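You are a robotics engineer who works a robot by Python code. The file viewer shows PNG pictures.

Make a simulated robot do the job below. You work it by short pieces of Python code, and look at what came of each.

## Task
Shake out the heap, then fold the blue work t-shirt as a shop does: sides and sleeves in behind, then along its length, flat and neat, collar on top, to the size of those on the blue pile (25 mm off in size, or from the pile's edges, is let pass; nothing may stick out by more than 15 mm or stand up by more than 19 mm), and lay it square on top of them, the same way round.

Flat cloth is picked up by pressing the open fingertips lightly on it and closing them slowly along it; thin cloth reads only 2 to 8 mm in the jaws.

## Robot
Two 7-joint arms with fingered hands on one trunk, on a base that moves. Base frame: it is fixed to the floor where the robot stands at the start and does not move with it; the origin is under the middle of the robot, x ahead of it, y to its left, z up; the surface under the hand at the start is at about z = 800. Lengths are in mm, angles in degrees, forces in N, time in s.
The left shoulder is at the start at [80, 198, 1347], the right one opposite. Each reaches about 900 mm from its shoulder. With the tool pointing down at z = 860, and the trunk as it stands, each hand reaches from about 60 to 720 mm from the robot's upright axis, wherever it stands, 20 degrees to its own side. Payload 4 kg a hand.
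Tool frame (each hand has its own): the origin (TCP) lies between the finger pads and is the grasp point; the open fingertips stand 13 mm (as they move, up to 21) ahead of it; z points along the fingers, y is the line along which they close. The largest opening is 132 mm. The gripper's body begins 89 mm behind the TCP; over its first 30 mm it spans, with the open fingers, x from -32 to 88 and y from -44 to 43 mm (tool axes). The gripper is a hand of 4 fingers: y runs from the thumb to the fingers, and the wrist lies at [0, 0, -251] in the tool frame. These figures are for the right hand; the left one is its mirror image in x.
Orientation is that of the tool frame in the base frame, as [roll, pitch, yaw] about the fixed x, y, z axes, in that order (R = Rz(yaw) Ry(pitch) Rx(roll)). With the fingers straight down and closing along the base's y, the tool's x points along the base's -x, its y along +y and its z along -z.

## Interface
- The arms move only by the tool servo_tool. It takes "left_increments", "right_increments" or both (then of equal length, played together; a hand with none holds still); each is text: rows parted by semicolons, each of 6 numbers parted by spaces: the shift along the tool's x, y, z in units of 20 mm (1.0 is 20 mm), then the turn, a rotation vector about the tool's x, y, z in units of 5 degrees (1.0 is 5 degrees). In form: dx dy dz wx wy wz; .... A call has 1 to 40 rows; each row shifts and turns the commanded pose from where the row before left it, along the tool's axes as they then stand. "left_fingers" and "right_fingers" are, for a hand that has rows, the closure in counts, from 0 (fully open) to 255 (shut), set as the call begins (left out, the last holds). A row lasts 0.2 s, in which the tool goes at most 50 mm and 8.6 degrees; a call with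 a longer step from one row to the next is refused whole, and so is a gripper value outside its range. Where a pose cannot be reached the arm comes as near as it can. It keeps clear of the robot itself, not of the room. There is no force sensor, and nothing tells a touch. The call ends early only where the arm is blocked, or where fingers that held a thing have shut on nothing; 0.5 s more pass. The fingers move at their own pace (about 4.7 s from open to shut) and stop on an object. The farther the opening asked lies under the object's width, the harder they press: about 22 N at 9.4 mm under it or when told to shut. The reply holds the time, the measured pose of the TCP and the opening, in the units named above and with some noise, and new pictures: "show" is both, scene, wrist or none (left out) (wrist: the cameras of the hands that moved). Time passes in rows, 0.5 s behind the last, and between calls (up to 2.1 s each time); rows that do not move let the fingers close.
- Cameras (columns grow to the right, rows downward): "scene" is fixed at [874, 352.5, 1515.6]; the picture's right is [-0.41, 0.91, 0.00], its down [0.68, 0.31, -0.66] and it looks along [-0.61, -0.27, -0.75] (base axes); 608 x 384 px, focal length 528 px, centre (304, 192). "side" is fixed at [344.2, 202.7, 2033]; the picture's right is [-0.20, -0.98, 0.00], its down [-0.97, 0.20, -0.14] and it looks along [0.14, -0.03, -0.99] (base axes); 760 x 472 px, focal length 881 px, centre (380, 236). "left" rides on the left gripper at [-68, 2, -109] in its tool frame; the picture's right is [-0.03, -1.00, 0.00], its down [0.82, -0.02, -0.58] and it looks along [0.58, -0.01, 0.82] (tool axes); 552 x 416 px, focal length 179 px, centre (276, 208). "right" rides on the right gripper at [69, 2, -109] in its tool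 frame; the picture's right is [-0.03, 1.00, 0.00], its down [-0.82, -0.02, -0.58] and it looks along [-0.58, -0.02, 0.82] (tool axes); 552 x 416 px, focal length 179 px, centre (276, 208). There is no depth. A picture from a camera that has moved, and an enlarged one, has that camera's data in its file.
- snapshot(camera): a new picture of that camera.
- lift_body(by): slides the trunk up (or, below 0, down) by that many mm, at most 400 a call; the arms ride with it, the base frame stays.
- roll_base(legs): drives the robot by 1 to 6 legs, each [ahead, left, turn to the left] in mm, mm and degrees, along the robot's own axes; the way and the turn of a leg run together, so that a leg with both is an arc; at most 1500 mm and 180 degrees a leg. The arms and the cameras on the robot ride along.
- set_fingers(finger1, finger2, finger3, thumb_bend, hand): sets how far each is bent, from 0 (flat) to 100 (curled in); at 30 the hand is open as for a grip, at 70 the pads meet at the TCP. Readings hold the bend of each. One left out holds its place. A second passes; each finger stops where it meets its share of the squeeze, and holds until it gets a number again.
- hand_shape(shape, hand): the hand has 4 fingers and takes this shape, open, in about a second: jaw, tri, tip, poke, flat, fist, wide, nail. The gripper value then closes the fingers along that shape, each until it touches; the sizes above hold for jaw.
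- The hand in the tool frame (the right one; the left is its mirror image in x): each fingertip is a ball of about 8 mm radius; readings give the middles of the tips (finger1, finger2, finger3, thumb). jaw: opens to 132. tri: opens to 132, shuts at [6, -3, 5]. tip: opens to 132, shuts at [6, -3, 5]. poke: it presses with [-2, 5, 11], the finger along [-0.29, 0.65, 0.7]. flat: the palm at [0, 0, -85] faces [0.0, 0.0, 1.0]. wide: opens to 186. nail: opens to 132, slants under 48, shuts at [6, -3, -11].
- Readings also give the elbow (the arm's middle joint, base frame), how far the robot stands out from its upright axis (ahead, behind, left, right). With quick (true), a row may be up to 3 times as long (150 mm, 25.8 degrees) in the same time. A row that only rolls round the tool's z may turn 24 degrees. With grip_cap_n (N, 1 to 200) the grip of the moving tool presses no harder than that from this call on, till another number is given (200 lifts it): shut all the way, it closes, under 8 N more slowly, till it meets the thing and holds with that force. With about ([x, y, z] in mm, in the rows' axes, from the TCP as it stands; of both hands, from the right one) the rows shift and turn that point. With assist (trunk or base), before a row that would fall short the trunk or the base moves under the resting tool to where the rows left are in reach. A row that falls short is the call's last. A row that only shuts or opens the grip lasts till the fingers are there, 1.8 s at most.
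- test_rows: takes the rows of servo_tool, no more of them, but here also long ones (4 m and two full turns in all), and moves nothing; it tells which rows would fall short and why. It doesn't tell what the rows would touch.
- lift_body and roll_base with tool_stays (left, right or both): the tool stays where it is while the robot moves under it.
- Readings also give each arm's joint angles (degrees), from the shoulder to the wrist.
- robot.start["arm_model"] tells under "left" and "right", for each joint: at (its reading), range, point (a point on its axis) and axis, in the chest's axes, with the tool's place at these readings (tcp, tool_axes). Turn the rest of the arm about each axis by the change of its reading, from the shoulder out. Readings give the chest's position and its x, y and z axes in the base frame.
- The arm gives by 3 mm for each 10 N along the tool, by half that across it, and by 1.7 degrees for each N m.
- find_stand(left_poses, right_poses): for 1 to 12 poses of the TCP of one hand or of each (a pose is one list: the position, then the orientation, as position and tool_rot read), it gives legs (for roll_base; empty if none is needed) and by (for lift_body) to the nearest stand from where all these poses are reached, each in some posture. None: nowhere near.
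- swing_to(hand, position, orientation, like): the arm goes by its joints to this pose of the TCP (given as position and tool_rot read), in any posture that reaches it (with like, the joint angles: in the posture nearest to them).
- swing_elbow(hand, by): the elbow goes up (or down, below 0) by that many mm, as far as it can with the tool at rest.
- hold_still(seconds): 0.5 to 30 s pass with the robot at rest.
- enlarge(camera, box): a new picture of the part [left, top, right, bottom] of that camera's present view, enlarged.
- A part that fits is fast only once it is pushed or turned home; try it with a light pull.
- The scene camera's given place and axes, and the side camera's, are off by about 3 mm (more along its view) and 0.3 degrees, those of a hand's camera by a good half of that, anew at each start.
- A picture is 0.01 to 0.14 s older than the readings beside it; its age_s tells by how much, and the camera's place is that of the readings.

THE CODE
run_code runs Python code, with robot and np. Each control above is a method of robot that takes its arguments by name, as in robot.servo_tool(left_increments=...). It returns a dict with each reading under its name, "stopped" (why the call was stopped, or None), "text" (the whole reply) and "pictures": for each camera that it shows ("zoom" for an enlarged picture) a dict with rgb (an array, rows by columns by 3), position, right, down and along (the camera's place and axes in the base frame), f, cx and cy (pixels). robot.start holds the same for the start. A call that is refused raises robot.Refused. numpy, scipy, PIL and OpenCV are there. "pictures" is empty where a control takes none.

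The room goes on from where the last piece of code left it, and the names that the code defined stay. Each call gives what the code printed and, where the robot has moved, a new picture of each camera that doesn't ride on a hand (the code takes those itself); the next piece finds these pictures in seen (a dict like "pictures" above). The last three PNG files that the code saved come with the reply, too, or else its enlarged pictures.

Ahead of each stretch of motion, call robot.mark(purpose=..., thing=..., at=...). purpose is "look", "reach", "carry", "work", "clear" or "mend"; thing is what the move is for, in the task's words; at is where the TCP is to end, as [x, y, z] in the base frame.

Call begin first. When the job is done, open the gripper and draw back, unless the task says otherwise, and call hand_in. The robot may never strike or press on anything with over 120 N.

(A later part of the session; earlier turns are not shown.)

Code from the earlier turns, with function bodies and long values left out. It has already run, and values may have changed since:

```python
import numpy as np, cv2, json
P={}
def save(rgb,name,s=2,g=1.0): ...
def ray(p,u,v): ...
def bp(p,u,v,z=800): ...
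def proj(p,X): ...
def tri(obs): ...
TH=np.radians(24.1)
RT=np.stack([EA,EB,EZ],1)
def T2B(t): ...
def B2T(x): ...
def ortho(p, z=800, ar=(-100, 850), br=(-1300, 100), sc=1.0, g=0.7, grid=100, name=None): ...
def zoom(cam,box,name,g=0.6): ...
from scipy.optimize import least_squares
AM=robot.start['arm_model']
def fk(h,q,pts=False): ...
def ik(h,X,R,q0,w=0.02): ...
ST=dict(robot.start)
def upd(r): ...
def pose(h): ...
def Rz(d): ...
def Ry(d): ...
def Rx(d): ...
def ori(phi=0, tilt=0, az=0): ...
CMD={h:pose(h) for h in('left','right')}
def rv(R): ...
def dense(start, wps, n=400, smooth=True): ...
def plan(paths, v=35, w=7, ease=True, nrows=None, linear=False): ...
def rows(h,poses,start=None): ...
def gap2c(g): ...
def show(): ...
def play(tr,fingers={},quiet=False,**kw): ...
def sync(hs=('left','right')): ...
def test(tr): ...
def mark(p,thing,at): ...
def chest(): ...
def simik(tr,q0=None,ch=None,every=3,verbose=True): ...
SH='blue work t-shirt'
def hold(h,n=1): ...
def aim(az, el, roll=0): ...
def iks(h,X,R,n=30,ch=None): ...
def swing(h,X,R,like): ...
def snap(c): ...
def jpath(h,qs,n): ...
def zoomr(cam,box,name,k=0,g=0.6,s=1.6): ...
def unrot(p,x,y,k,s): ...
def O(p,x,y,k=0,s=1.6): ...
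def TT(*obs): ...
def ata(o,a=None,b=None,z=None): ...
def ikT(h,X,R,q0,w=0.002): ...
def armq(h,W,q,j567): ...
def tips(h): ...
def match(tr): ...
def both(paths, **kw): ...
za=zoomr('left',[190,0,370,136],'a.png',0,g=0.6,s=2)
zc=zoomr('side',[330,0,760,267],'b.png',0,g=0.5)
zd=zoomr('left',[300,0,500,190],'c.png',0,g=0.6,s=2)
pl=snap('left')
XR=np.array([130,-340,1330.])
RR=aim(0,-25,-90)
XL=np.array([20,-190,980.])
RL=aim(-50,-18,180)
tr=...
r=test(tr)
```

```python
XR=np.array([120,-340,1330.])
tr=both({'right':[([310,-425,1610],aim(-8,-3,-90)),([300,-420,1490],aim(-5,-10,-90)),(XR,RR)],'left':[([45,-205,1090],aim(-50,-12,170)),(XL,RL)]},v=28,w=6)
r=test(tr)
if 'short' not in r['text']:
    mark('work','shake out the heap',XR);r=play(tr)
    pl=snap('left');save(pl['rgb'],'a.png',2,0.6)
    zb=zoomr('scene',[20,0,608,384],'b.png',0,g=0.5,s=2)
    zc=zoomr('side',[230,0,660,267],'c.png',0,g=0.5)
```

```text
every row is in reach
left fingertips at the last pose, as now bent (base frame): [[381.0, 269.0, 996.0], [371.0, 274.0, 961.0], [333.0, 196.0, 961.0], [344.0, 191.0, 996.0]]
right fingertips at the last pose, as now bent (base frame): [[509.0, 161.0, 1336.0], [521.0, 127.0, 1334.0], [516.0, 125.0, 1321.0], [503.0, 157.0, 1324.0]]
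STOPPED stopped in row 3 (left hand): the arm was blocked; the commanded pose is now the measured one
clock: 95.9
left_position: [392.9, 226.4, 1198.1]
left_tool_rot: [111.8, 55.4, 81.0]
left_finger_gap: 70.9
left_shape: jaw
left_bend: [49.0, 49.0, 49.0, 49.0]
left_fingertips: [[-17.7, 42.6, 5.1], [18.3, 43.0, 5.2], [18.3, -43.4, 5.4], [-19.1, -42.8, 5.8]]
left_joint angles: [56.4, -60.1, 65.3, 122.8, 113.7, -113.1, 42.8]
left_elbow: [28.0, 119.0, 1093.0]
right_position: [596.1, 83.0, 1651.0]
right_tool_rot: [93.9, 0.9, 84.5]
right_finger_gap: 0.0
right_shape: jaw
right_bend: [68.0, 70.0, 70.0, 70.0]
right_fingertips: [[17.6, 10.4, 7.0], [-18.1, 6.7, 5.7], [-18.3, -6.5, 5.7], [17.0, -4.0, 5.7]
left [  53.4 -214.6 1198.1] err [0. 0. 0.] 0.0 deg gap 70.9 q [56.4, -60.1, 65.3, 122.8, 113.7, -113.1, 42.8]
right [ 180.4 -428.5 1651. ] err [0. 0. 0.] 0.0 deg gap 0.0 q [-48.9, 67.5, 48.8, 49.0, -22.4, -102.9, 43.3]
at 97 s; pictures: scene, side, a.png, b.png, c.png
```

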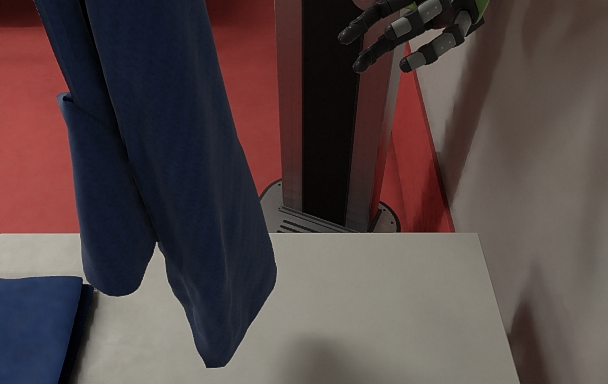

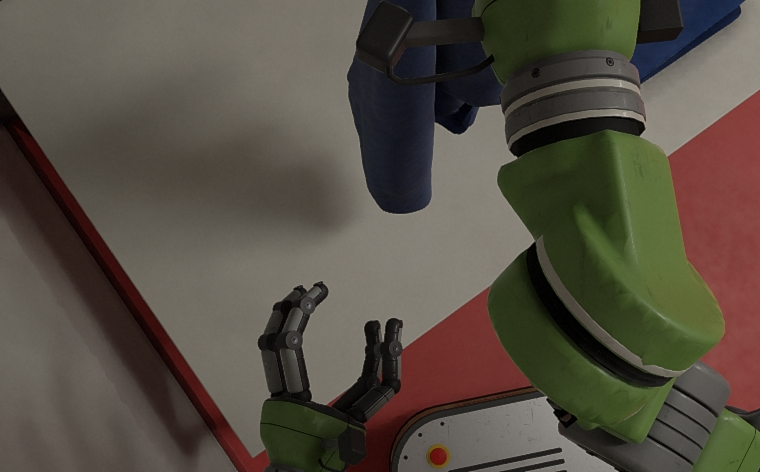

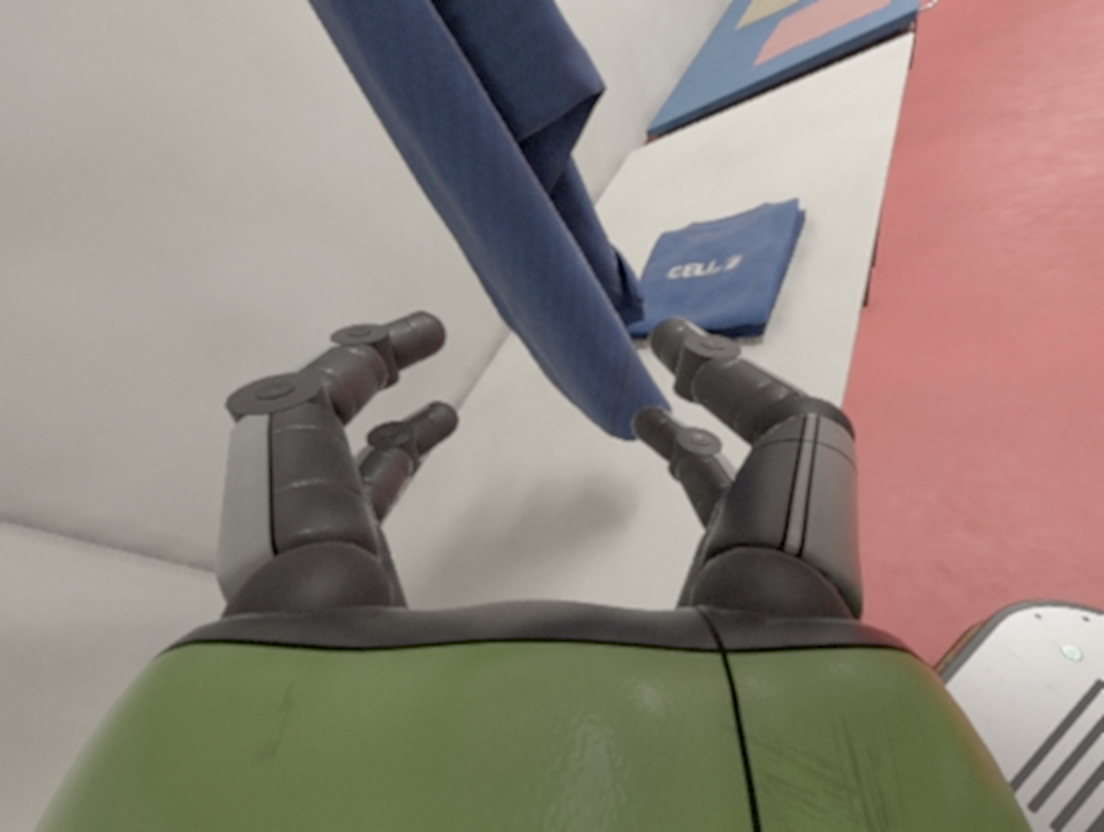

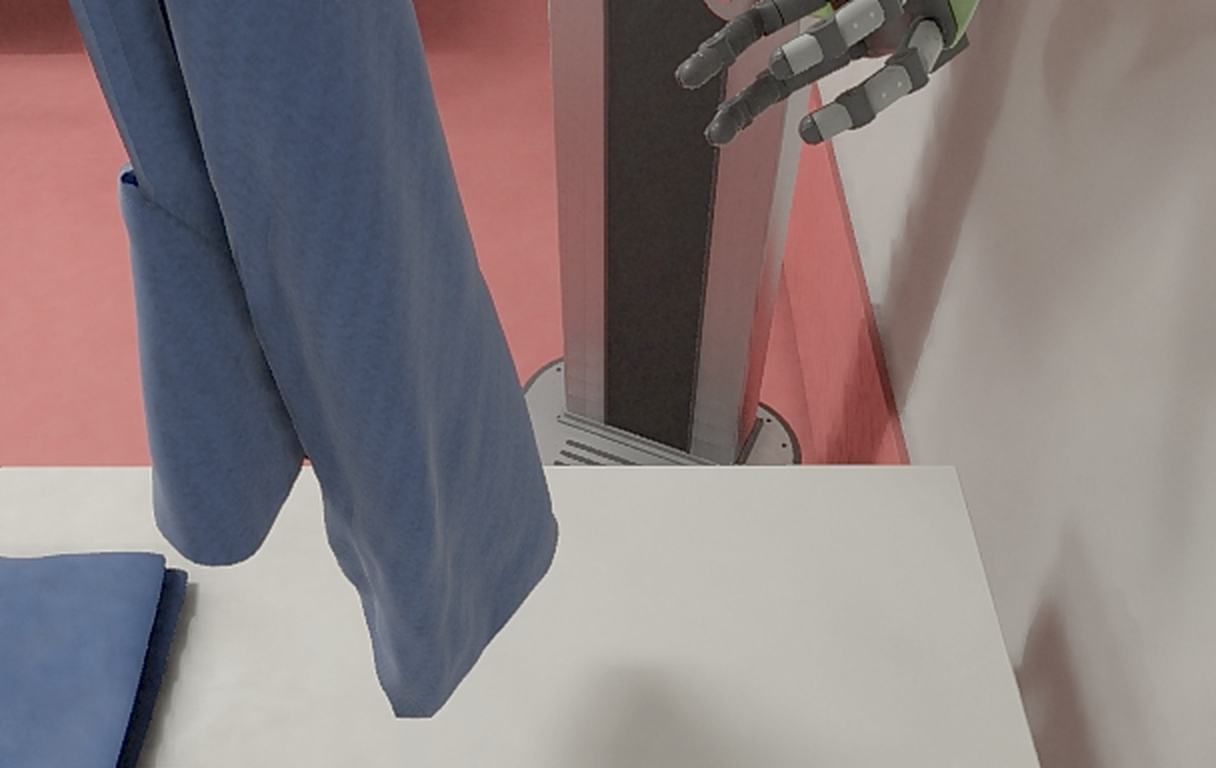

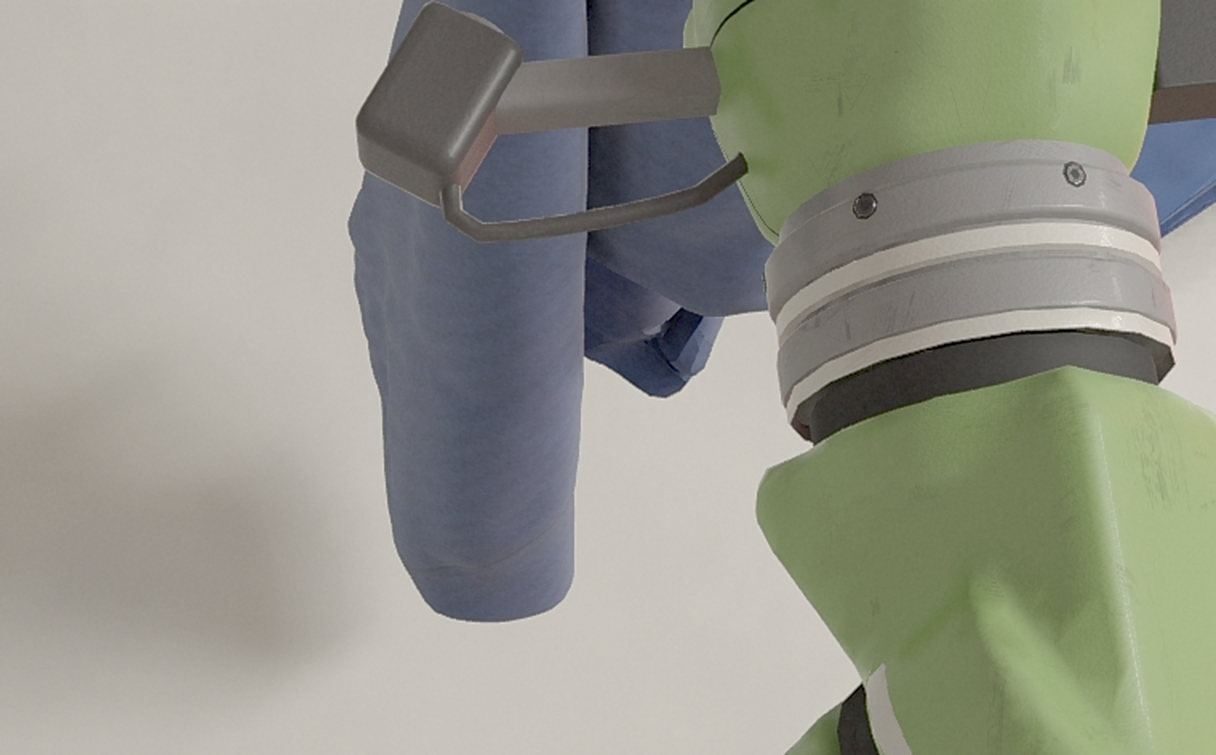

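```python
psc=snap('scene')
print('column',[bp(psc,u,v,240) for u,v in [(283,206),(367,231)]])
def joints(h,q=None):
    x,r,PP=fk(h,ST[h+'_joint angles'] if q is None else q,True);return np.array(PP)
print(joints('left')[1:6])
XL=np.array([110,-225,1185.]);RL=aim(-35,-8,160)
tr=plan({'left':[(XL,RL)]},v=20,w=5)
o=simik(tr,every=2);print(joints('left',o['left'][0])[1:6])
r=test(tr)
if 'short' not in r['text']:
    mark('mend',SH,XL);r=play(tr);print(ST['left_elbow'])
```

```text
column [array([ -77.7, -147.9,  240. ]), array([-92.9, 127.6, 240. ])]
[[  76.9  196.2    0.5]
 [  -3.5   75.   -83.5]
 [  25.2  117.7 -247.4]
 [  80.   200.3 -215.5]
 [ 170.2  336.3  -87.3]]
left 0 [  54.8 -214.9 1197.8] q [  55.  -60.   65.  122.  112. -111.   43.] e 0.0 0.0
left 2 [  62.9 -216.4 1195.9] q [  54.  -61.   64.  122.  108. -105.   46.] e 0.0 0.0
left 4 [  72.3 -218.1 1193.7] q [ 51. -63.  64. 122. 103. -98.  51.] e 0.0 0.0
left 6 [  81.7 -219.8 1191.5] q [ 48. -63.  62. 123.  97. -90.  57.] e 0.0 0.0
left 8 [  91.1 -221.5 1189.4] q [ 44. -63.  60. 124.  91. -83.  64.] e 0.0 0.0
left 10 [ 100.6 -223.3 1187.2] q [ 40. -63.  59. 125.  84. -76.  72.] e 0.0 0.0
left 12 [ 108.6 -224.7 1185.3] q [ 36. -63.  59. 125.  77. -70.  81.] e 0.0 0.0
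left 13 [ 110. -225. 1185.] q [ 35. -63.  59. 125.  76. -69.  83.] e 0.0 0.0
[[  76.9  196.2    0.5]
 [ -44.9  109.6  -76. ]
 [ -25.3  123.4 -246.1]
 [  58.   182.6 -226.8]
 [ 203.   285.6 -119.7]]
every row is in reach
left fingertips at the last pose, as now bent (base frame): [[464.0, 284.0, 1187.0], [457.0, 273.0, 1154.0], [445.0, 193.0, 1182.0], [453.0, 204.0, 1217.0]]
STOPPED stopped in row 2 (left hand): the arm was blocked; the commanded pose is now the measured one
clock: 101.2
left_position: [393.6, 226.4, 1197.4]
left_tool_rot: [111.6, 55.8, 80.8]
left_finger_gap: 70.9
left_shape: jaw
left_bend: [49.0, 49.0, 49.0, 49.0]
left_fingertips: [[-17.7, 42.6, 5.1], [18.3, 43.0, 5.2], [18.3, -43.4, 5.4], [-19.1, -42.8, 5.8]]
left_joint angles: [56.4, -59.8, 65.1, 122.8, 113.9, -113.0, 43.1]
left_elbow: [28.0, 120.0, 1090.0]
right_position: [597.4, 83.0, 1649.7]
right_tool_rot: [93.9, 0.9, 84.5]
right_finger_gap: 0.0
right_shape: jaw
right_bend: [68.0, 70.0, 70.0, 70.0]
right_fingertips: [[17.6, 10.4, 7.0], [-18.1, 6.7, 5.7], [-18.3, -6.5, 5.7], [17.0, -4.0, 5.7
left [  54.1 -214.9 1197.4] err [0. 0. 0.] 0.0 deg gap 70.9 q [56.4, -59.8, 65.1, 122.8, 113.9, -113.0, 43.1]
right [ 181.5 -429.  1649.7] err [0. 0. 0.] 0.0 deg gap 0.0 q [-48.8, 67.6, 48.7, 48.8, -22.4, -102.8, 43.3]
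[28.0, 120.0, 1090.0]
at 101 s; pictures: scene, side
```

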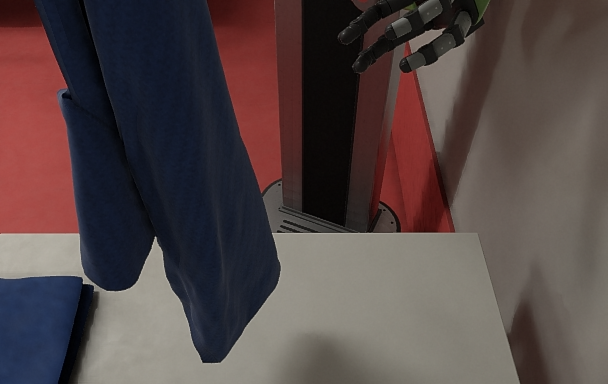

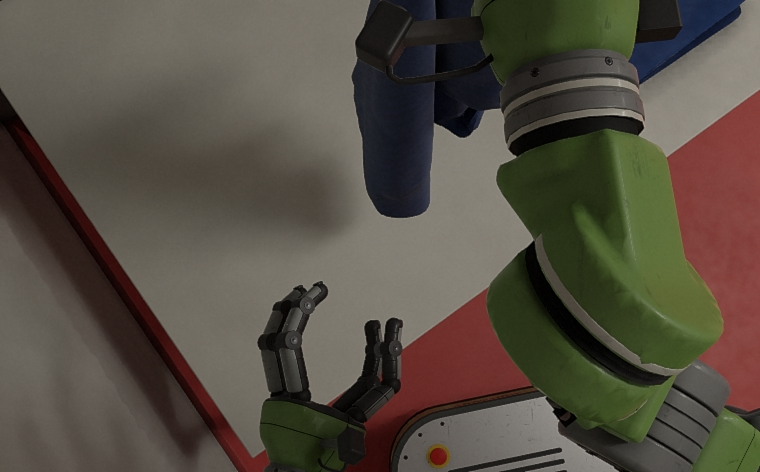

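```python
def shoulders():
    cp,cR=chest();return {h:B2T(cp+cR@np.array(AM[h]['point'][1])) for h in('left','right')}
print(shoulders())
XL=CMD['left'][0]+np.array([100,15,-10.]);RL=CMD['left'][1]
tr=plan({'left':[(XL,RL)]},v=20,w=5)
cp,cR=chest();q=np.array(ST['left_joint angles']);ok=True;last=q[1]
for x,r_ in tr['left']:
    q,e,ea=ikT('left',x,r_,q,0.02);print(q.round(),joints('left',q)[2]);ok&=q[1]>last-0.2;last=q[1]
r=test(tr)
if ok and 'short' not in r['text']:
    mark('mend',SH,XL);r=play(tr);print(ST['left_elbow'])
```

```text
{'left': array([-244.9, -112.6, 1338.8]), 'right': array([-406.3, -473.3, 1338.9])}
[  55.  -58.   65.  121.  112. -112.   43.] [ -4.4  79.1 -88.2]
[  54.  -56.   66.  119.  111. -110.   43.] [ -4.9  84.2 -94.2]
[  52.  -52.   66.  115.  109. -109.   43.] [  -4.6   91.4 -102.4]
[  51.  -49.   67.  111.  107. -107.   43.] [  -3.1   98.5 -110.3]
[  49.  -45.   67.  108.  106. -106.   42.] [  -0.7  105.6 -117.7]
[  48.  -42.   67.  104.  105. -105.   42.] [   2.4  112.6 -124.7]
[  48.  -39.   67.  102.  104. -104.   42.] [   5.1  117.5 -129.4]
[  47.  -38.   67.  101.  103. -104.   41.] [   6.3  119.6 -131.3]
every row is in reach
left fingertips at the last pose, as now bent (base frame): [[503.0, 299.0, 1225.0], [506.0, 319.0, 1195.0], [464.0, 259.0, 1150.0], [462.0, 238.0, 1180.0]]
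STOPPED stopped in row 1 (left hand): the arm was blocked (arm near the robot's body); the commanded pose is now the measured one
clock: 102.8
left_position: [393.7, 226.3, 1197.6]
left_tool_rot: [111.6, 55.7, 80.7]
left_finger_gap: 70.9
left_shape: jaw
left_bend: [49.0, 49.0, 49.0, 49.0]
left_fingertips: [[-17.7, 42.6, 5.1], [18.3, 43.0, 5.2], [18.3, -43.4, 5.4], [-19.1, -42.8, 5.8]]
left_joint angles: [56.4, -59.7, 65.1, 122.8, 113.9, -113.1, 43.1]
left_elbow: [28.0, 120.0, 1090.0]
right_position: [597.3, 82.7, 1650.3]
right_tool_rot: [93.8, 0.8, 84.5]
right_finger_gap: 0.0
right_shape: jaw
right_bend: [68.0, 70.0, 70.0, 70.0]
right_fingertips: [[17.6, 10.4, 7.0], [-18.1, 6.7, 5.7], [-18.3, -6.5, 5.7], [17.0, -4.0, 5.7
left [  54.1 -215.  1197.6] err [0. 0. 0.] 0.0 deg gap 70.9 q [56.4, -59.7, 65.1, 122.8, 113.9, -113.1, 43.1]
right [ 181.3 -429.3 1650.3] err [0. 0. 0.] 0.0 deg gap 0.0 q [-48.8, 67.7, 48.7, 48.8, -22.4, -102.7, 43.3]
[28.0, 120.0, 1090.0]
at 103 s; pictures: scene, side
```

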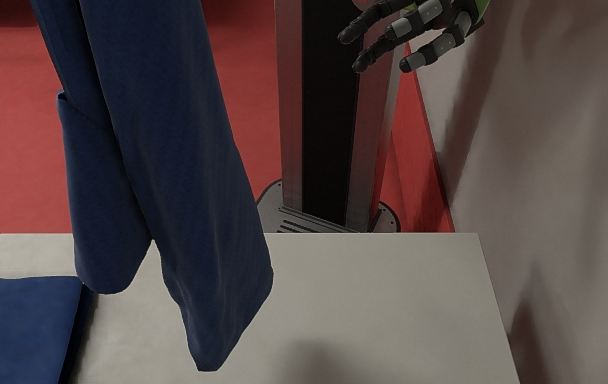

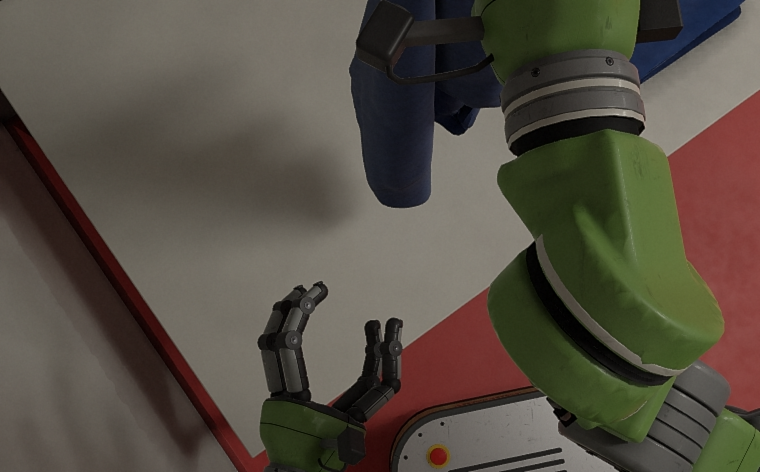

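```python
X0=CMD['left'][0]
tr=plan({'left':[(X0+[25,42,0],RL),(X0+[110,25,-10],RL)]},v=18,w=5)
q=np.array(ST['left_joint angles'])
for x,r_ in tr['left']:
    q,e,ea=ikT('left',x,r_,q,0.02);print(q.round(),joints('left',q)[2],(x-251*r_[:,2]))
r=test(tr)
if 'short' not in r['text']:
    mark('mend',SH,X0+[110,25,-10]);r=play(tr);print(ST['left_elbow'])
```

```text
[  57.  -59.   66.  121.  115. -114.   44.] [ -1.2  76.1 -87.2] [ -97.3  -17.8 1249.7]
[  59.  -57.   67.  118.  117. -117.   45.] [  5.   74.8 -90.6] [ -93.4   -6.3 1249.6]
[  62.  -55.   69.  114.  121. -119.   46.] [ 12.2  75.5 -96.7] [ -86.1    9.3 1249.6]
[  62.  -51.   70.  110.  120. -119.   47.] [  14.8   80.9 -104.7] [ -72.9   19.  1249.5]
[  59.  -48.   70.  107.  117. -116.   46.] [  12.8   89.5 -112.3] [ -55.5   18.6 1248.5]
[  56.  -45.   69.  105.  114. -113.   45.] [  11.6   98.  -119.1] [ -38.3   16.9 1246.6]
[  54.  -42.   69.  102.  111. -110.   43.] [  11.   106.4 -125.2] [ -21.4   13.5 1244.3]
[  51.  -39.   68.  100.  108. -108.   42.] [  10.9  114.6 -130.6] [  -4.9    8.5 1241.9]
[  49.  -37.   67.   98.  106. -105.   41.] [  11.2  120.1 -134. ] [   6.3    4.1 1240.2]
[  48.  -36.   67.   97.  105. -105.   41.] [  11.4  122.4 -135.4] [  11.     2.  1239.5]
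every row is in reach
left fingertips at the last pose, as now bent (base frame): [[508.0, 312.0, 1225.0], [511.0, 332.0, 1195.0], [469.0, 271.0, 1150.0], [467.0, 250.0, 1180.0]]
STOPPED stopped in row 2 (right hand): the arm was blocked; the commanded pose is now the measured one
clock: 103.5
left_position: [393.9, 226.9, 1198.3]
left_tool_rot: [111.6, 55.8, 80.8]
left_finger_gap: 70.9
left_shape: jaw
left_bend: [49.0, 49.0, 49.0, 49.0]
left_fingertips: [[-17.7, 42.6, 5.1], [18.3, 43.0, 5.2], [18.3, -43.4, 5.4], [-19.1, -42.8, 5.8]]
left_joint angles: [56.4, -60.3, 65.3, 122.4, 113.7, -112.8, 42.4]
left_elbow: [27.0, 118.0, 1094.0]
right_position: [597.3, 82.8, 1650.0]
right_tool_rot: [93.9, 0.8, 84.5]
right_finger_gap: 0.0
right_shape: jaw
right_bend: [68.0, 70.0, 70.0, 70.0]
right_fingertips: [[17.6, 10.4, 7.0], [-18.1, 6.7, 5.7], [-18.3, -6.5, 5.7], [17.0, -4.0, 5.7
left [  54.5 -214.6 1198.3] err [0. 0. 0.] 0.0 deg gap 70.9 q [56.4, -60.3, 65.3, 122.4, 113.7, -112.8, 42.4]
right [ 181.4 -429.2 1650. ] err [0. 0. 0.] 0.0 deg gap 0.0 q [-48.8, 66.9, 49.0, 49.4, -22.4, -102.8, 43.3]
[27.0, 118.0, 1094.0]
at 104 s; pictures: scene, side
```

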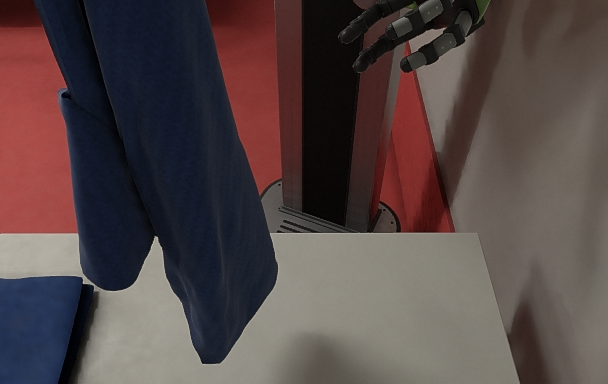

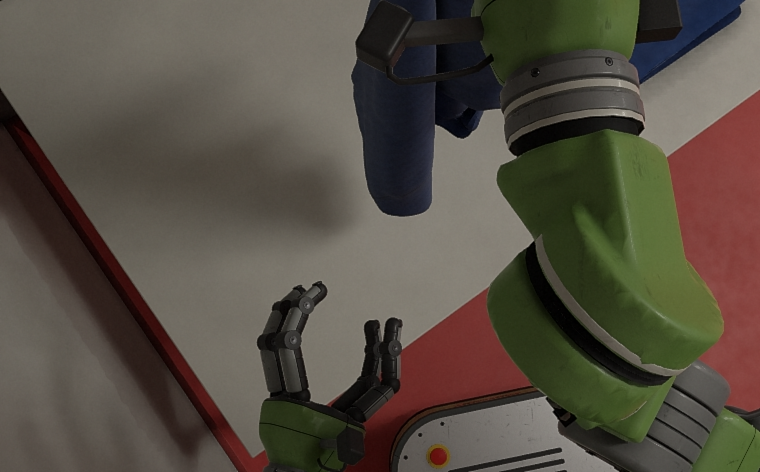

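```python
print(r['text'][-700:])
q=np.array(ST['left_joint angles']);x0,r0=fk('left',q);lo,hi=np.array(AM['left']['range']).T
for j2 in (-66,-60,-55,-50,-45,-40):
    def f(p):
        qq=np.r_[p[0],j2,p[1:]];x,rr=fk('left',qq);return np.r_[x-x0,rv(rr@r0.T)*300]
    s_=least_squares(f,np.r_[q[0],q[2:]]);qq=np.r_[s_.x[0],j2,s_.x[1:]]
    print(qq.round(),round(s_.cost,2),joints('left',qq)[2],joints('left',qq)[3])
```

```text
ight_tool_rot: [93.9, 0.8, 84.5]
right_finger_gap: 0.0
right_shape: jaw
right_bend: [68.0, 70.0, 70.0, 70.0]
right_fingertips: [[17.6, 10.4, 7.0], [-18.1, 6.7, 5.7], [-18.3, -6.5, 5.7], [17.0, -4.0, 5.7]]
right_joint angles: [-48.8, 66.9, 49.0, 49.4, -22.4, -102.8, 43.3]
right_elbow: [271.0, 21.0, 1382.0]
left joints allow a turn about the tool's z of: [230.0, 0.0]
trunk travel left (down, up): [-751.0, 89.0]
robot x, y, heading: [0.2, -0.3, -0.1]
stands out: [620.0, 280.0, 400.0, 290.0]
chest position: [2.1, 1.6, 1341.7]
chest axes: [[1.0, 0.0, -0.0015], [0.0, 1.0, -0.0012], [0.0015, 0.0012, 1.0]]
stopped in row 2 (right hand): the arm was blocked; the commanded pose is now the measured one
[  56.  -66.   71.  119.  113. -112.   39.] 0.0 [ -7.9  68.5 -68.1] [  20.2  110.2 -232.3]
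[  56.  -60.   65.  123.  114. -113.   43.] 0.0 [ -3.4  75.1 -83.7] [  25.   117.4 -247.8]
[  56.  -55.   60.  125.  114. -114.   46.] 0.0 [  1.   81.7 -96.1] [  29.3  123.9 -260.1]
[  56.  -50.   55.  128.  115. -115.   49.] 0.0 [   5.9   89.1 -107.7] [  33.9  130.8 -272. ]
[  56.  -45.   49.  131.  116. -116.   52.] 0.0 [  11.4   97.4 -118.5] [  38.7  138.  -283.1]
[  56.  -40.   44.  135.  116. -116.   55.] 0.0 [  17.4  106.4 -128.3] [  43.6  145.3 -293.6]
at 104 s; pictures: none, as the robot has not moved
```

```python
mark('mend',SH,CMD['left'][0])
try:
    r=upd(robot.swing_elbow(hand='left',by=-45));print(r['text'])
except robot.Refused as e: print('refused',e)
```

```text
clock: 104.8
left_position: [393.8, 226.8, 1198.4]
left_tool_rot: [111.6, 55.8, 80.8]
left_finger_gap: 70.9
left_shape: jaw
left_bend: [49.0, 49.0, 49.0, 49.0]
left_fingertips: [[-17.7, 42.6, 5.1], [18.3, 43.0, 5.2], [18.3, -43.4, 5.4], [-19.1, -42.8, 5.8]]
left_joint angles: [56.4, -60.3, 65.3, 122.4, 113.7, -112.8, 42.4]
left_elbow: [27.0, 118.0, 1094.0]
right_position: [597.2, 82.7, 1650.1]
right_tool_rot: [93.9, 0.8, 84.5]
right_finger_gap: 0.0
right_shape: jaw
right_bend: [68.0, 70.0, 70.0, 70.0]
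right_fingertips: [[17.6, 10.4, 7.0], [-18.1, 6.7, 5.7], [-18.3, -6.5, 5.7], [17.0, -4.0, 5.7]]
right_joint angles: [-48.8, 67.0, 49.0, 49.3, -22.4, -102.8, 43.3]
right_elbow: [271.0, 21.0, 1382.0]
trunk travel left (down, up): [-751.0, 89.0]
robot x, y, heading: [0.2, -0.3, -0.1]
stands out: [620.0, 280.0, 400.0, 290.0]
chest position: [2.0, 1.5, 1341.6]
chest axes: [[1.0, 0.0, -0.0015], [0.0, 1.0, -0.0011], [0.0015, 0.0011, 1.0]]
at 105 s; pictures: scene, side
```

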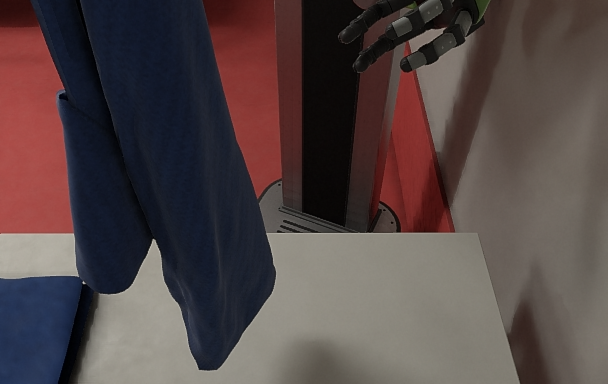

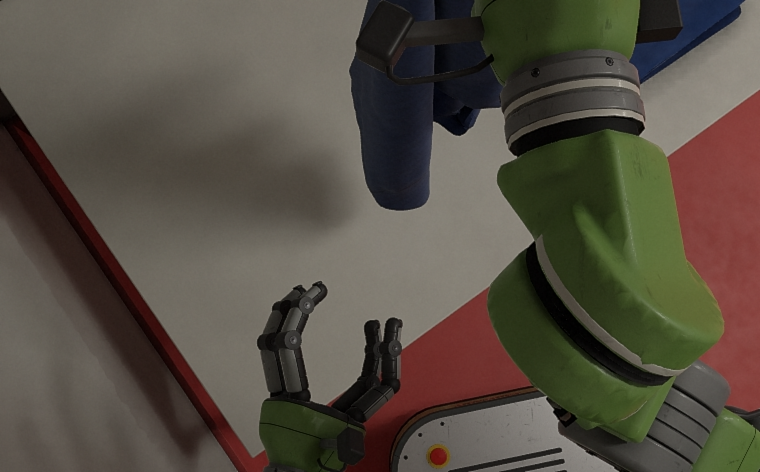

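```python
sync()
XL=CMD['left'][0]+[105,20,-15];RL=CMD['left'][1]
qe,e,ea=ikT('left',XL,RL,[48,-20,35,115,105,-105,45]);print(qe,e)
try:
    mark('mend',SH,XL);r=swing('left',XL,RL,qe);print(r['text'][-300:])
except robot.Refused as e: print('refused',e)
```

```text
[  47.8  -18.6   39.   116.3  105.5 -107.8   50.7] 9.101800281177003e-06
stopped (left hand): the arm was blocked; the commanded pose is now the measured one 105.8
left [  58.1 -213.2 1196.3] err [-101.3  -18.6   12.9] 0.1 deg gap 70.6 q [56.2, -59.1, 65.5, 121.5, 113.6, -112.8, 42.9]
right [ 180.4 -429.5 1650.4] err [-0.8 -0.3  0.3] 0.1 deg gap 0.0 q [-48.8, 67.6, 48.8, 48.9, -22.4, -102.8, 43.2]
n, up): [-750.0, 90.0]
robot x, y, heading: [0.2, -0.3, -0.1]
stands out: [620.0, 280.0, 400.0, 290.0]
chest position: [1.8, 1.3, 1338.9]
chest axes: [[1.0, 0.0, -0.0013], [0.0, 1.0, -0.0009], [0.0013, 0.0009, 1.0]]
stopped (left hand): the arm was blocked; the commanded pose is now the measured one
at 106 s; pictures: scene, side
```

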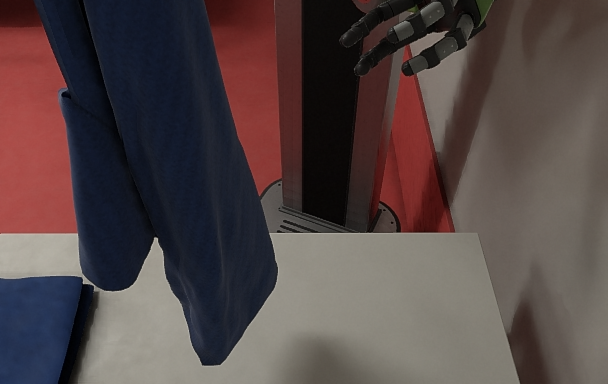

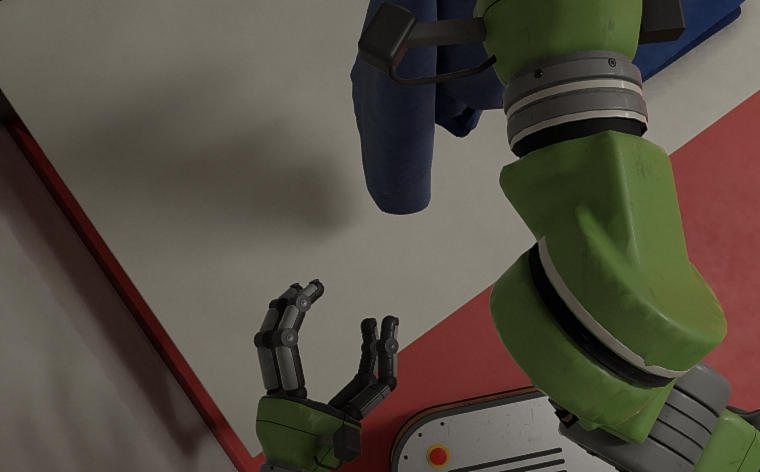

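```python
sync()
XR=np.array([300,-425,1630.]);RR=aim(-8,-3,-90)
tr=plan({'right':[(XR,RR)]},v=20,w=4)
r=test(tr)
if 'short' not in r['text']:
    mark('work','shake out the heap',XR);r=play(tr);print(r['text'][-500:])
print(tri([(P['left'],635/2,398/2),(P['scene'],372,232)]))
zb=zoomr('scene',[250,0,500,158],'b.png',0,g=0.5,s=2)
```

```text
every row is in reach
right fingertips at the last pose, as now bent (base frame): [[707.0, 155.0, 1639.0], [716.0, 120.0, 1636.0], [715.0, 120.0, 1622.0], [705.0, 154.0, 1625.0]]
STOPPED stopped in row 1 (left hand): the arm was blocked (arm near the robot's body); the commanded pose is now the measured one
clock: 107.7
left_position: [396.9, 230.1, 1196.1]
left_tool_rot: [111.6, 55.8, 80.7]
left_finger_gap: 70.6
left_shape: jaw
left_bend: [49.0, 49.0, 49.0, 49.0]
left_fingertips: [[-17.7, 42.6, 5.1], [18.3, 43.0, 5.2], [18.3, -43.4, 5.4], [-19.1, -42.8, 5.8]]
left_joint angles: [56.2, -59.0, 65.5, 121.4, 113.6, -112.8, 42.9]
left_elbow: [30.0, 123.0, 1090.0]
right_position: [597.1, 82.7, 1650.2]
right_tool_rot: [93.8, 0.8, 84.5]
right_finger_gap: 0.0
right_shape: jaw
right_bend: [68.0, 70.0, 70.0, 70.0]
right_fingertips: [[17.6, 10.4, 7.0], [-18.1, 6.7, 5.7], [-18.3, -6.5, 5.7], [17.0, -4.0, 5.7
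left [  58.6 -212.9 1196.1] err [0. 0. 0.] 0.0 deg gap 70.6 q [56.2, -59.0, 65.5, 121.4, 113.6, -112.8, 42.9]
right [ 181.1 -429.2 1650.2] err [0. 0. 0.] 0.0 deg gap 0.0 q [-48.8, 67.6, 48.8, 48.9, -22.4, -102.8, 43.3]
, 67.6, 48.8, 48.9, -22.4, -102.8, 43.3]
right_elbow: [271.0, 20.0, 1382.0]
right joints allow a turn about the tool's z of: [130.0, -220.0]
trunk travel left (down, up): [-748.0, 92.0]
robot x, y, heading: [0.2, -0.3, -0.1]
stands out: [620.0, 280.0, 400.0, 290.0]
chest position: [2.1, 1.6, 1338.9]
chest axes: [[1.0, 0.0, -0.0016], [0.0, 1.0, -0.0012], [0.0016, 0.0012, 1.0]]
stopped in row 1 (left hand): the arm was blocked (arm near the robot's body); the commanded pose is now the measured one
(array([  3.6, 162.5, 374.6]), [[-0.4, -0.5], [-0.4, -1.1]])
at 108 s; pictures: scene, side, b.png
```

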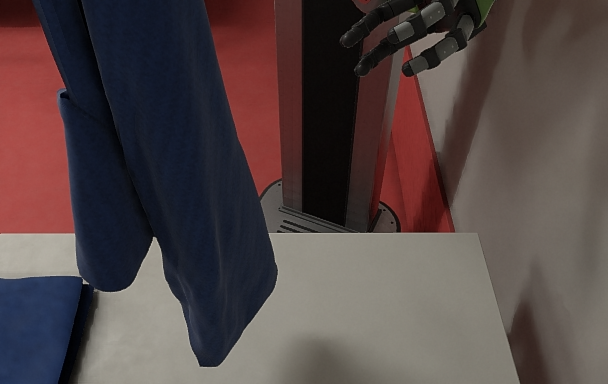

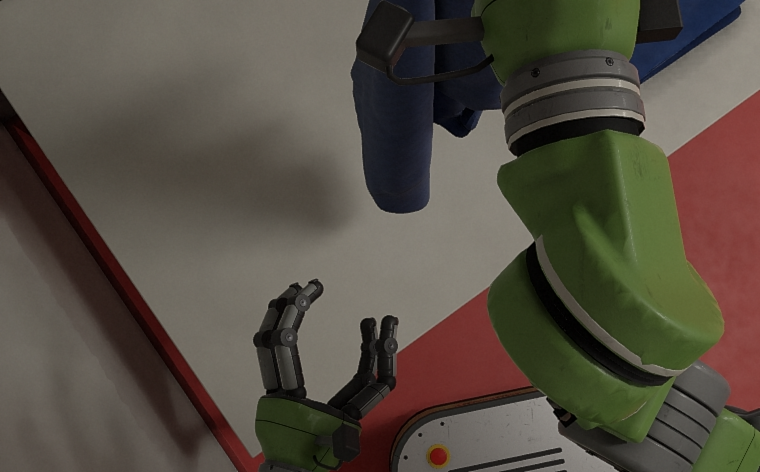

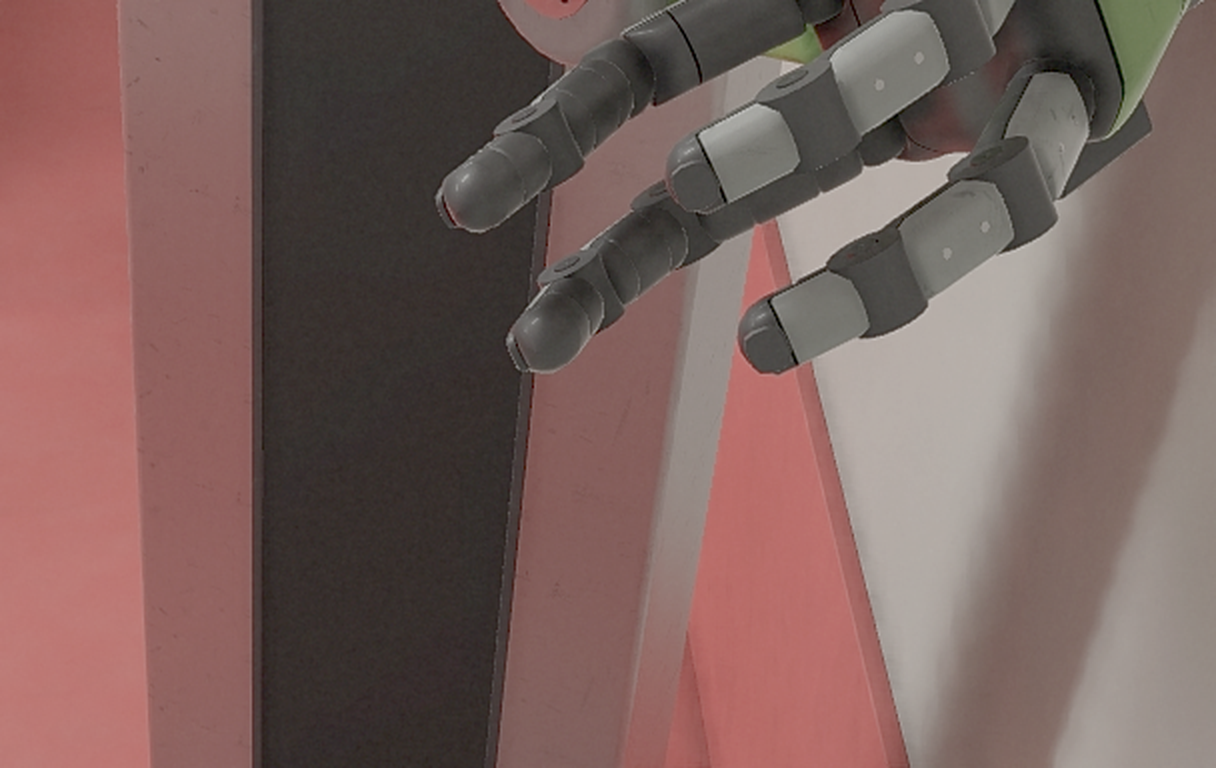

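```python
sync()
X0,RL=CMD['left']
tr={'left':[(X0+[30,38,-5],RL@Rz(7)),(X0+[75,42,-12],RL@Rz(14)),(X0+[105,32,-15],RL@Rz(18)),(X0+[115,28,-15],RL@Rz(20))]}
q=np.array(ST['left_joint angles'])
for x,r_ in tr['left']:
    q,e,ea=ikT('left',x,r_,q,0.02);print(q.round(),joints('left',q)[2],(x-251*r_[:,2]))
r=test(tr)
if 'short' not in r['text']:
    mark('mend',SH,tr['left'][-1][0]);r=play(tr);print(r['text'][-500:])
```

```text
[  60.  -48.   67.  110.  118. -117.   39.] [  14.3   87.6 -111.3] [ -64.2   17.4 1243. ]
[  55.  -38.   64.  103.  112. -112.   30.] [  17.4  111.3 -131.6] [ -19.2   21.4 1236. ]
[  50.  -33.   62.   99.  107. -107.   24.] [  19.1  126.9 -141.1] [  10.8   11.4 1233. ]
[  48.  -31.   62.   98.  105. -105.   22.] [  20.4  132.2 -144.1] [  20.8    7.4 1233. ]
every row is in reach
left fingertips at the last pose, as now bent (base frame): [[509.0, 306.0, 1225.0], [518.0, 334.0, 1204.0], [481.0, 294.0, 1137.0], [473.0, 265.0, 1159.0]]
t 109.0 rows 4
left [ 173.  -185.4 1181.4] err [-0.6 -0.5  0.3] 0.2 deg gap 70.6 q [48.8, -32.5, 63.0, 97.5, 105.3, -105.2, 20.8]
right [ 180.6 -429.5 1650.4] err [-0.6 -0.3  0.2] 0.0 deg gap 0.0 q [-48.8, 66.5, 49.2, 49.7, -22.4, -102.9, 43.2]
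]
right_fingertips: [[17.6, 10.4, 7.0], [-18.1, 6.7, 5.7], [-18.3, -6.5, 5.7], [17.0, -4.0, 5.7]]
right_joint angles: [-48.8, 66.5, 49.2, 49.7, -22.4, -102.9, 43.2]
right_elbow: [271.0, 20.0, 1382.0]
left joints allow a turn about the tool's z of: [200.0, -90.0]
trunk travel left (down, up): [-756.0, 84.0]
robot x, y, heading: [0.2, -0.3, -0.1]
stands out: [620.0, 280.0, 470.0, 290.0]
chest position: [2.3, 1.6, 1343.4]
chest axes: [[1.0, 0.0, -0.0017], [0.0, 1.0, -0.0012], [0.0017, 0.0012, 1.0]]
at 109 s; pictures: scene, side
```

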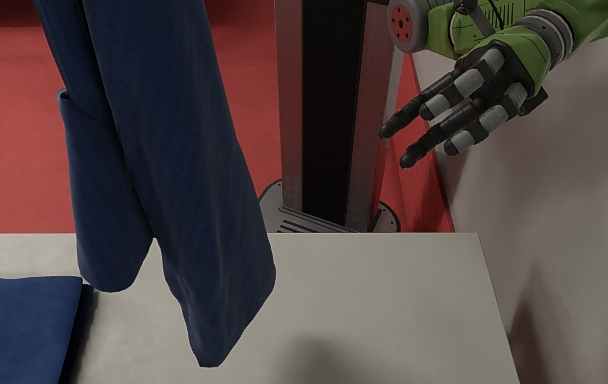

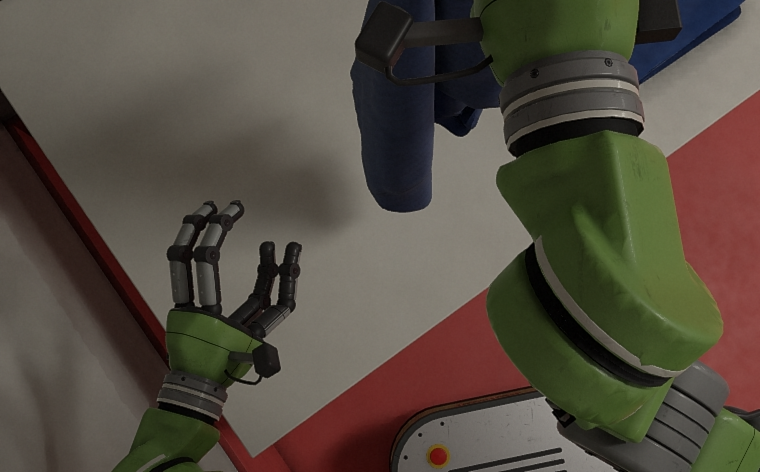

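```python
def basepose():
    x,y,h=ST['robot x, y, heading'];t=B2T([x,y,0]);return np.array([t[0],t[1],h-np.degrees(TH)])
def chest_at(a,b,th,z=None):
    p=T2B([a,b,z if z else ST['chest position'][2]]);R=RT@Rz(th);return p+R@np.array([2.3,1.5,0]),R
def leg_to(a,b,th):
    a0,b0,t0=basepose();d=Rz(-t0)@np.array([a-a0,b-b0,0]);dt=th-t0
    k=np.sinc(np.radians(dt)/2/np.pi);v=Rz(-dt/2)@d/k
    return [round(float(v[0]),1),round(float(v[1]),1),round(float(dt),2)]
def segd(p1,q1,p2,q2):
    t=np.linspace(0,1,9)[:,None];A=p1+(q1-p1)*t;B=p2+(q2-p2)*t
    return np.linalg.norm(A[:,None]-B[None],axis=-1).min()
def check(tr,q0=None,ch=None,step=1):
    cp,cR=ch or chest();n=max(len(p) for p in tr.values())
    q={h:np.array((q0 or {}).get(h,ST[h+'_joint angles']),float) for h in('left','right')}
    W={h:dict(err=0,j2=99,marg=99,wb=-1e4,zmin=1e4,body=1e4) for h in q};dmin=1e4
    for i in sorted(set(list(range(0,n,step))+[n-1])):
        CH={}
        for h in q:
            if h in tr:
                x,r=tr[h][min(i,len(tr[h])-1)]
                q[h],e,ea=ik(h,cR.T@(T2B(x)-cp),cR.T@RT@r,q[h]);W[h]['err']=max(W[h]['err'],e,ea)
            x,r,PP=fk(h,q[h],True);lo,hi=np.array(AM[h]['range']).T
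            w=W[h];w['j2']=min(w['j2'],q[h][1]);w['marg']=min(w['marg'],np.minimum(q[h]-lo,hi-q[h])[[0,4,5,6]].min())
            for k in (2,3,5): w['body']=min(w['body'],np.hypot(max(PP[k][0]+70,0),max(abs(PP[k][1])-130,0)))
            pts=np.array([B2T(cp+cR@p) for p in [PP[1],PP[2],PP[3],PP[5],x-90*r[:,2],x]]);CH[h]=pts
            w['wb']=max(w['wb'],pts[:,1].max())
            for p in pts[1:4]:
                if p[0]>-80: w['zmin']=min(w['zmin'],p[2])
        dmin=min(dmin,min(segd(CH['left'][a],CH['left'][a+1],CH['right'][b],CH['right'][b+1]) for a in range(1,5) for b in range(1,5)))
    ok=dmin>135
    for h in tr:
        w=W[h];print(h,'end q',q[h].round(),{k:round(float(v)) for k,v in w.items()})
        ok&=w['err']<2 and w['body']>85 and w['j2']>-48 and w['wb']<55 and w['zmin']>880
    print('arms apart',round(dmin),'OK' if ok else 'NOT OK');check.q=q
    return ok
def go(tr,purpose,thing=SH,fingers={},force=False,**kw):
    ok=check(tr);n=len(next(iter(tr.values())));k=int(np.ceil(n/40))
    t=robot.test_rows(**{h+'_increments':'; '.join(rows(h,(p[::-1][::k])[::-1])) for h,p in tr.items()})['text']
    if 'short' in t: print(t.split('\n')[0][:400]);ok=False
    if not(ok or force): print('NOT RUN');return None
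    h=list(tr)[0];mark(purpose,thing,tr[h][-1][0]);return play(tr,fingers,**kw)
print(basepose(),leg_to(-400,-380,10))
q=None
for t in np.linspace(0,1,5):
    bpz=basepose()*(1-t)+t*np.array([-400,-380,10]);check({h:[CMD[h]] for h in CMD},q0=q,ch=chest_at(*bpz));q=dict(check.q)
```

```text
[-397.6 -261.2  -24.2] [12.5, -119.9, 34.2]
left end q [  49.  -32.   63.   97.  105. -105.   20.] {'err': 0, 'j2': -32, 'marg': 58, 'wb': 8, 'zmin': 1233, 'body': 88}
right end q [ -49.   67.   49.   49.  -22. -102.   44.] {'err': 0, 'j2': 67, 'marg': 58, 'wb': -305, 'zmin': 1667, 'body': 249}
arms apart 277 OK
left end q [  40.  -27.   62.   92.  104. -104.   20.] {'err': 0, 'j2': -27, 'marg': 60, 'wb': 8, 'zmin': 1233, 'body': 91}
right end q [ -46.   65.   50.   52.  -26. -106.   44.] {'err': 0, 'j2': 65, 'marg': 58, 'wb': -305, 'zmin': 1667, 'body': 253}
arms apart 299 OK
left end q [  31.  -20.   61.   86.  104. -104.   19.] {'err': 0, 'j2': -20, 'marg': 60, 'wb': 8, 'zmin': 1233, 'body': 104}
right end q [ -43.   63.   52.   54.  -30. -108.   44.] {'err': 0, 'j2': 63, 'marg': 56, 'wb': -305, 'zmin': 1667, 'body': 257}
arms apart 319 OK
left end q [  23.  -13.   59.   79.  105. -104.   17.] {'err': 0, 'j2': -13, 'marg': 59, 'wb': 8, 'zmin': 1233, 'body': 124}
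right end q [ -39.   62.   53.   55.  -34. -111.   44.] {'err': 0, 'j2': 62, 'marg': 53, 'wb': -305, 'zmin': 1667, 'body': 262}
arms apart 334 OK
left end q [  15.   -5.   56.   71.  105. -104.   15.] {'err': 0, 'j2': -5, 'marg': 59, 'wb': 8, 'zmin': 1233, 'body': 148}
right end q [ -36.   61.   54.   57.  -38. -112.   43.] {'err': 0, 'j2': 61, 'marg': 52, 'wb': -305, 'zmin': 1667, 'body': 267}
arms apart 345 OK
at 109 s; pictures: none, as the robot has not moved
```

```python
def roll(a,b,th,stay=None,purpose='reach',thing=SH,hand='left'):
    leg=leg_to(a,b,th)
    if stay: at=CMD[hand][0]
    else:
        a0,b0,t0=basepose();at=np.array([a,b,0])+Rz(th-t0)@(CMD[hand][0]-[a0,b0,0])
    mark(purpose,thing,at)
    kw={'tool_stays':stay} if stay else {}
    r=upd(robot.roll_base(legs=[leg],**kw));print('leg',leg,'stopped',r['stopped'],'base',basepose(),'t',ST['clock']);show();sync();return r
r=roll(-400,-380,10,'both');print(shoulders())
```

```text
leg [12.5, -119.9, 34.2] stopped None base [-400.7 -378.9    9.8] t 115.0
left [ 173.3 -182.4 1181.5] err [-0.2  2.5  0.4] 0.2 deg gap 70.6 q [15.5, -5.4, 56.9, 71.3, 105.7, -103.9, 14.9]
right [ 180.9 -426.8 1650.4] err [-0.2  2.4  0.2] 0.2 deg gap 0.0 q [-35.8, 61.4, 55.2, 56.8, -38.3, -112.7, 42.8]
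{'left': array([-355.2, -169. , 1343.5]), 'right': array([-286.4, -558.1, 1343.5])}
at 115 s; pictures: scene, side
```

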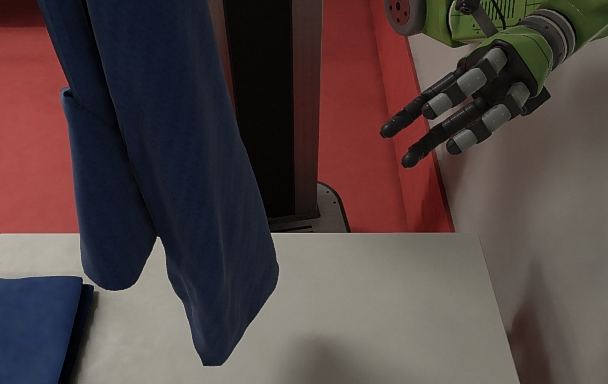

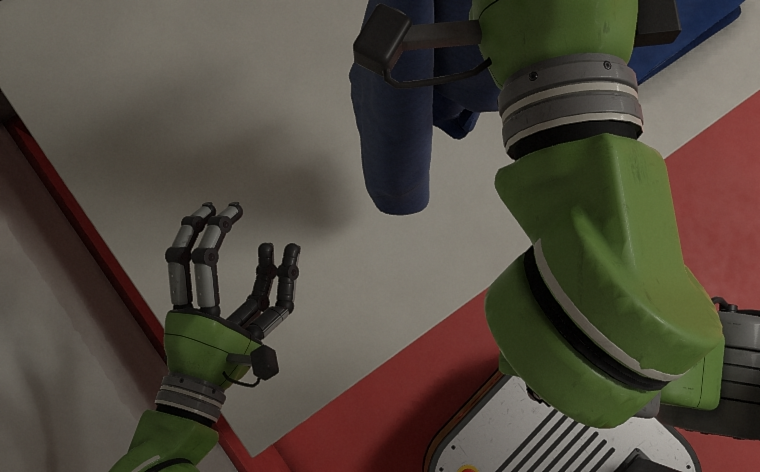

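```python
XR=np.array([200,-380,1340.]);RR=aim(-5,-25,-90)
XL=np.array([70,-220,1000.]);RL=aim(-45,-15,180)
tr=both({'right':[([420,-420,1630],aim(-12,-3,-90)),([420,-415,1500],aim(-10,-10,-90)),(XR,RR)],'left':[(XL,RL)]},v=28,w=6)
tr={'right':tr['right'],'left':tr['left']}
r=go(tr,'work','shake out the heap')
if r:
    pl=snap('left');save(pl['rgb'],'a.png',2,0.6)
    zb=zoomr('scene',[20,0,608,384],'b.png',0,g=0.5,s=2)
    zc=zoomr('side',[230,0,660,267],'c.png',0,g=0.5)
```

```text
right end q [ -27.    7.   69.   85.    5. -125.   57.] {'err': 0, 'j2': 7, 'marg': 39, 'wb': -304, 'zmin': 1204, 'body': 175}
left end q [ 15. -39.  54.  82.  97. -87.  38.] {'err': 0, 'j2': -39, 'marg': 58, 'wb': 10, 'zmin': 1098, 'body': 59}
arms apart 333 NOT OK
NOT RUN
at 116 s; pictures: scene, side
```

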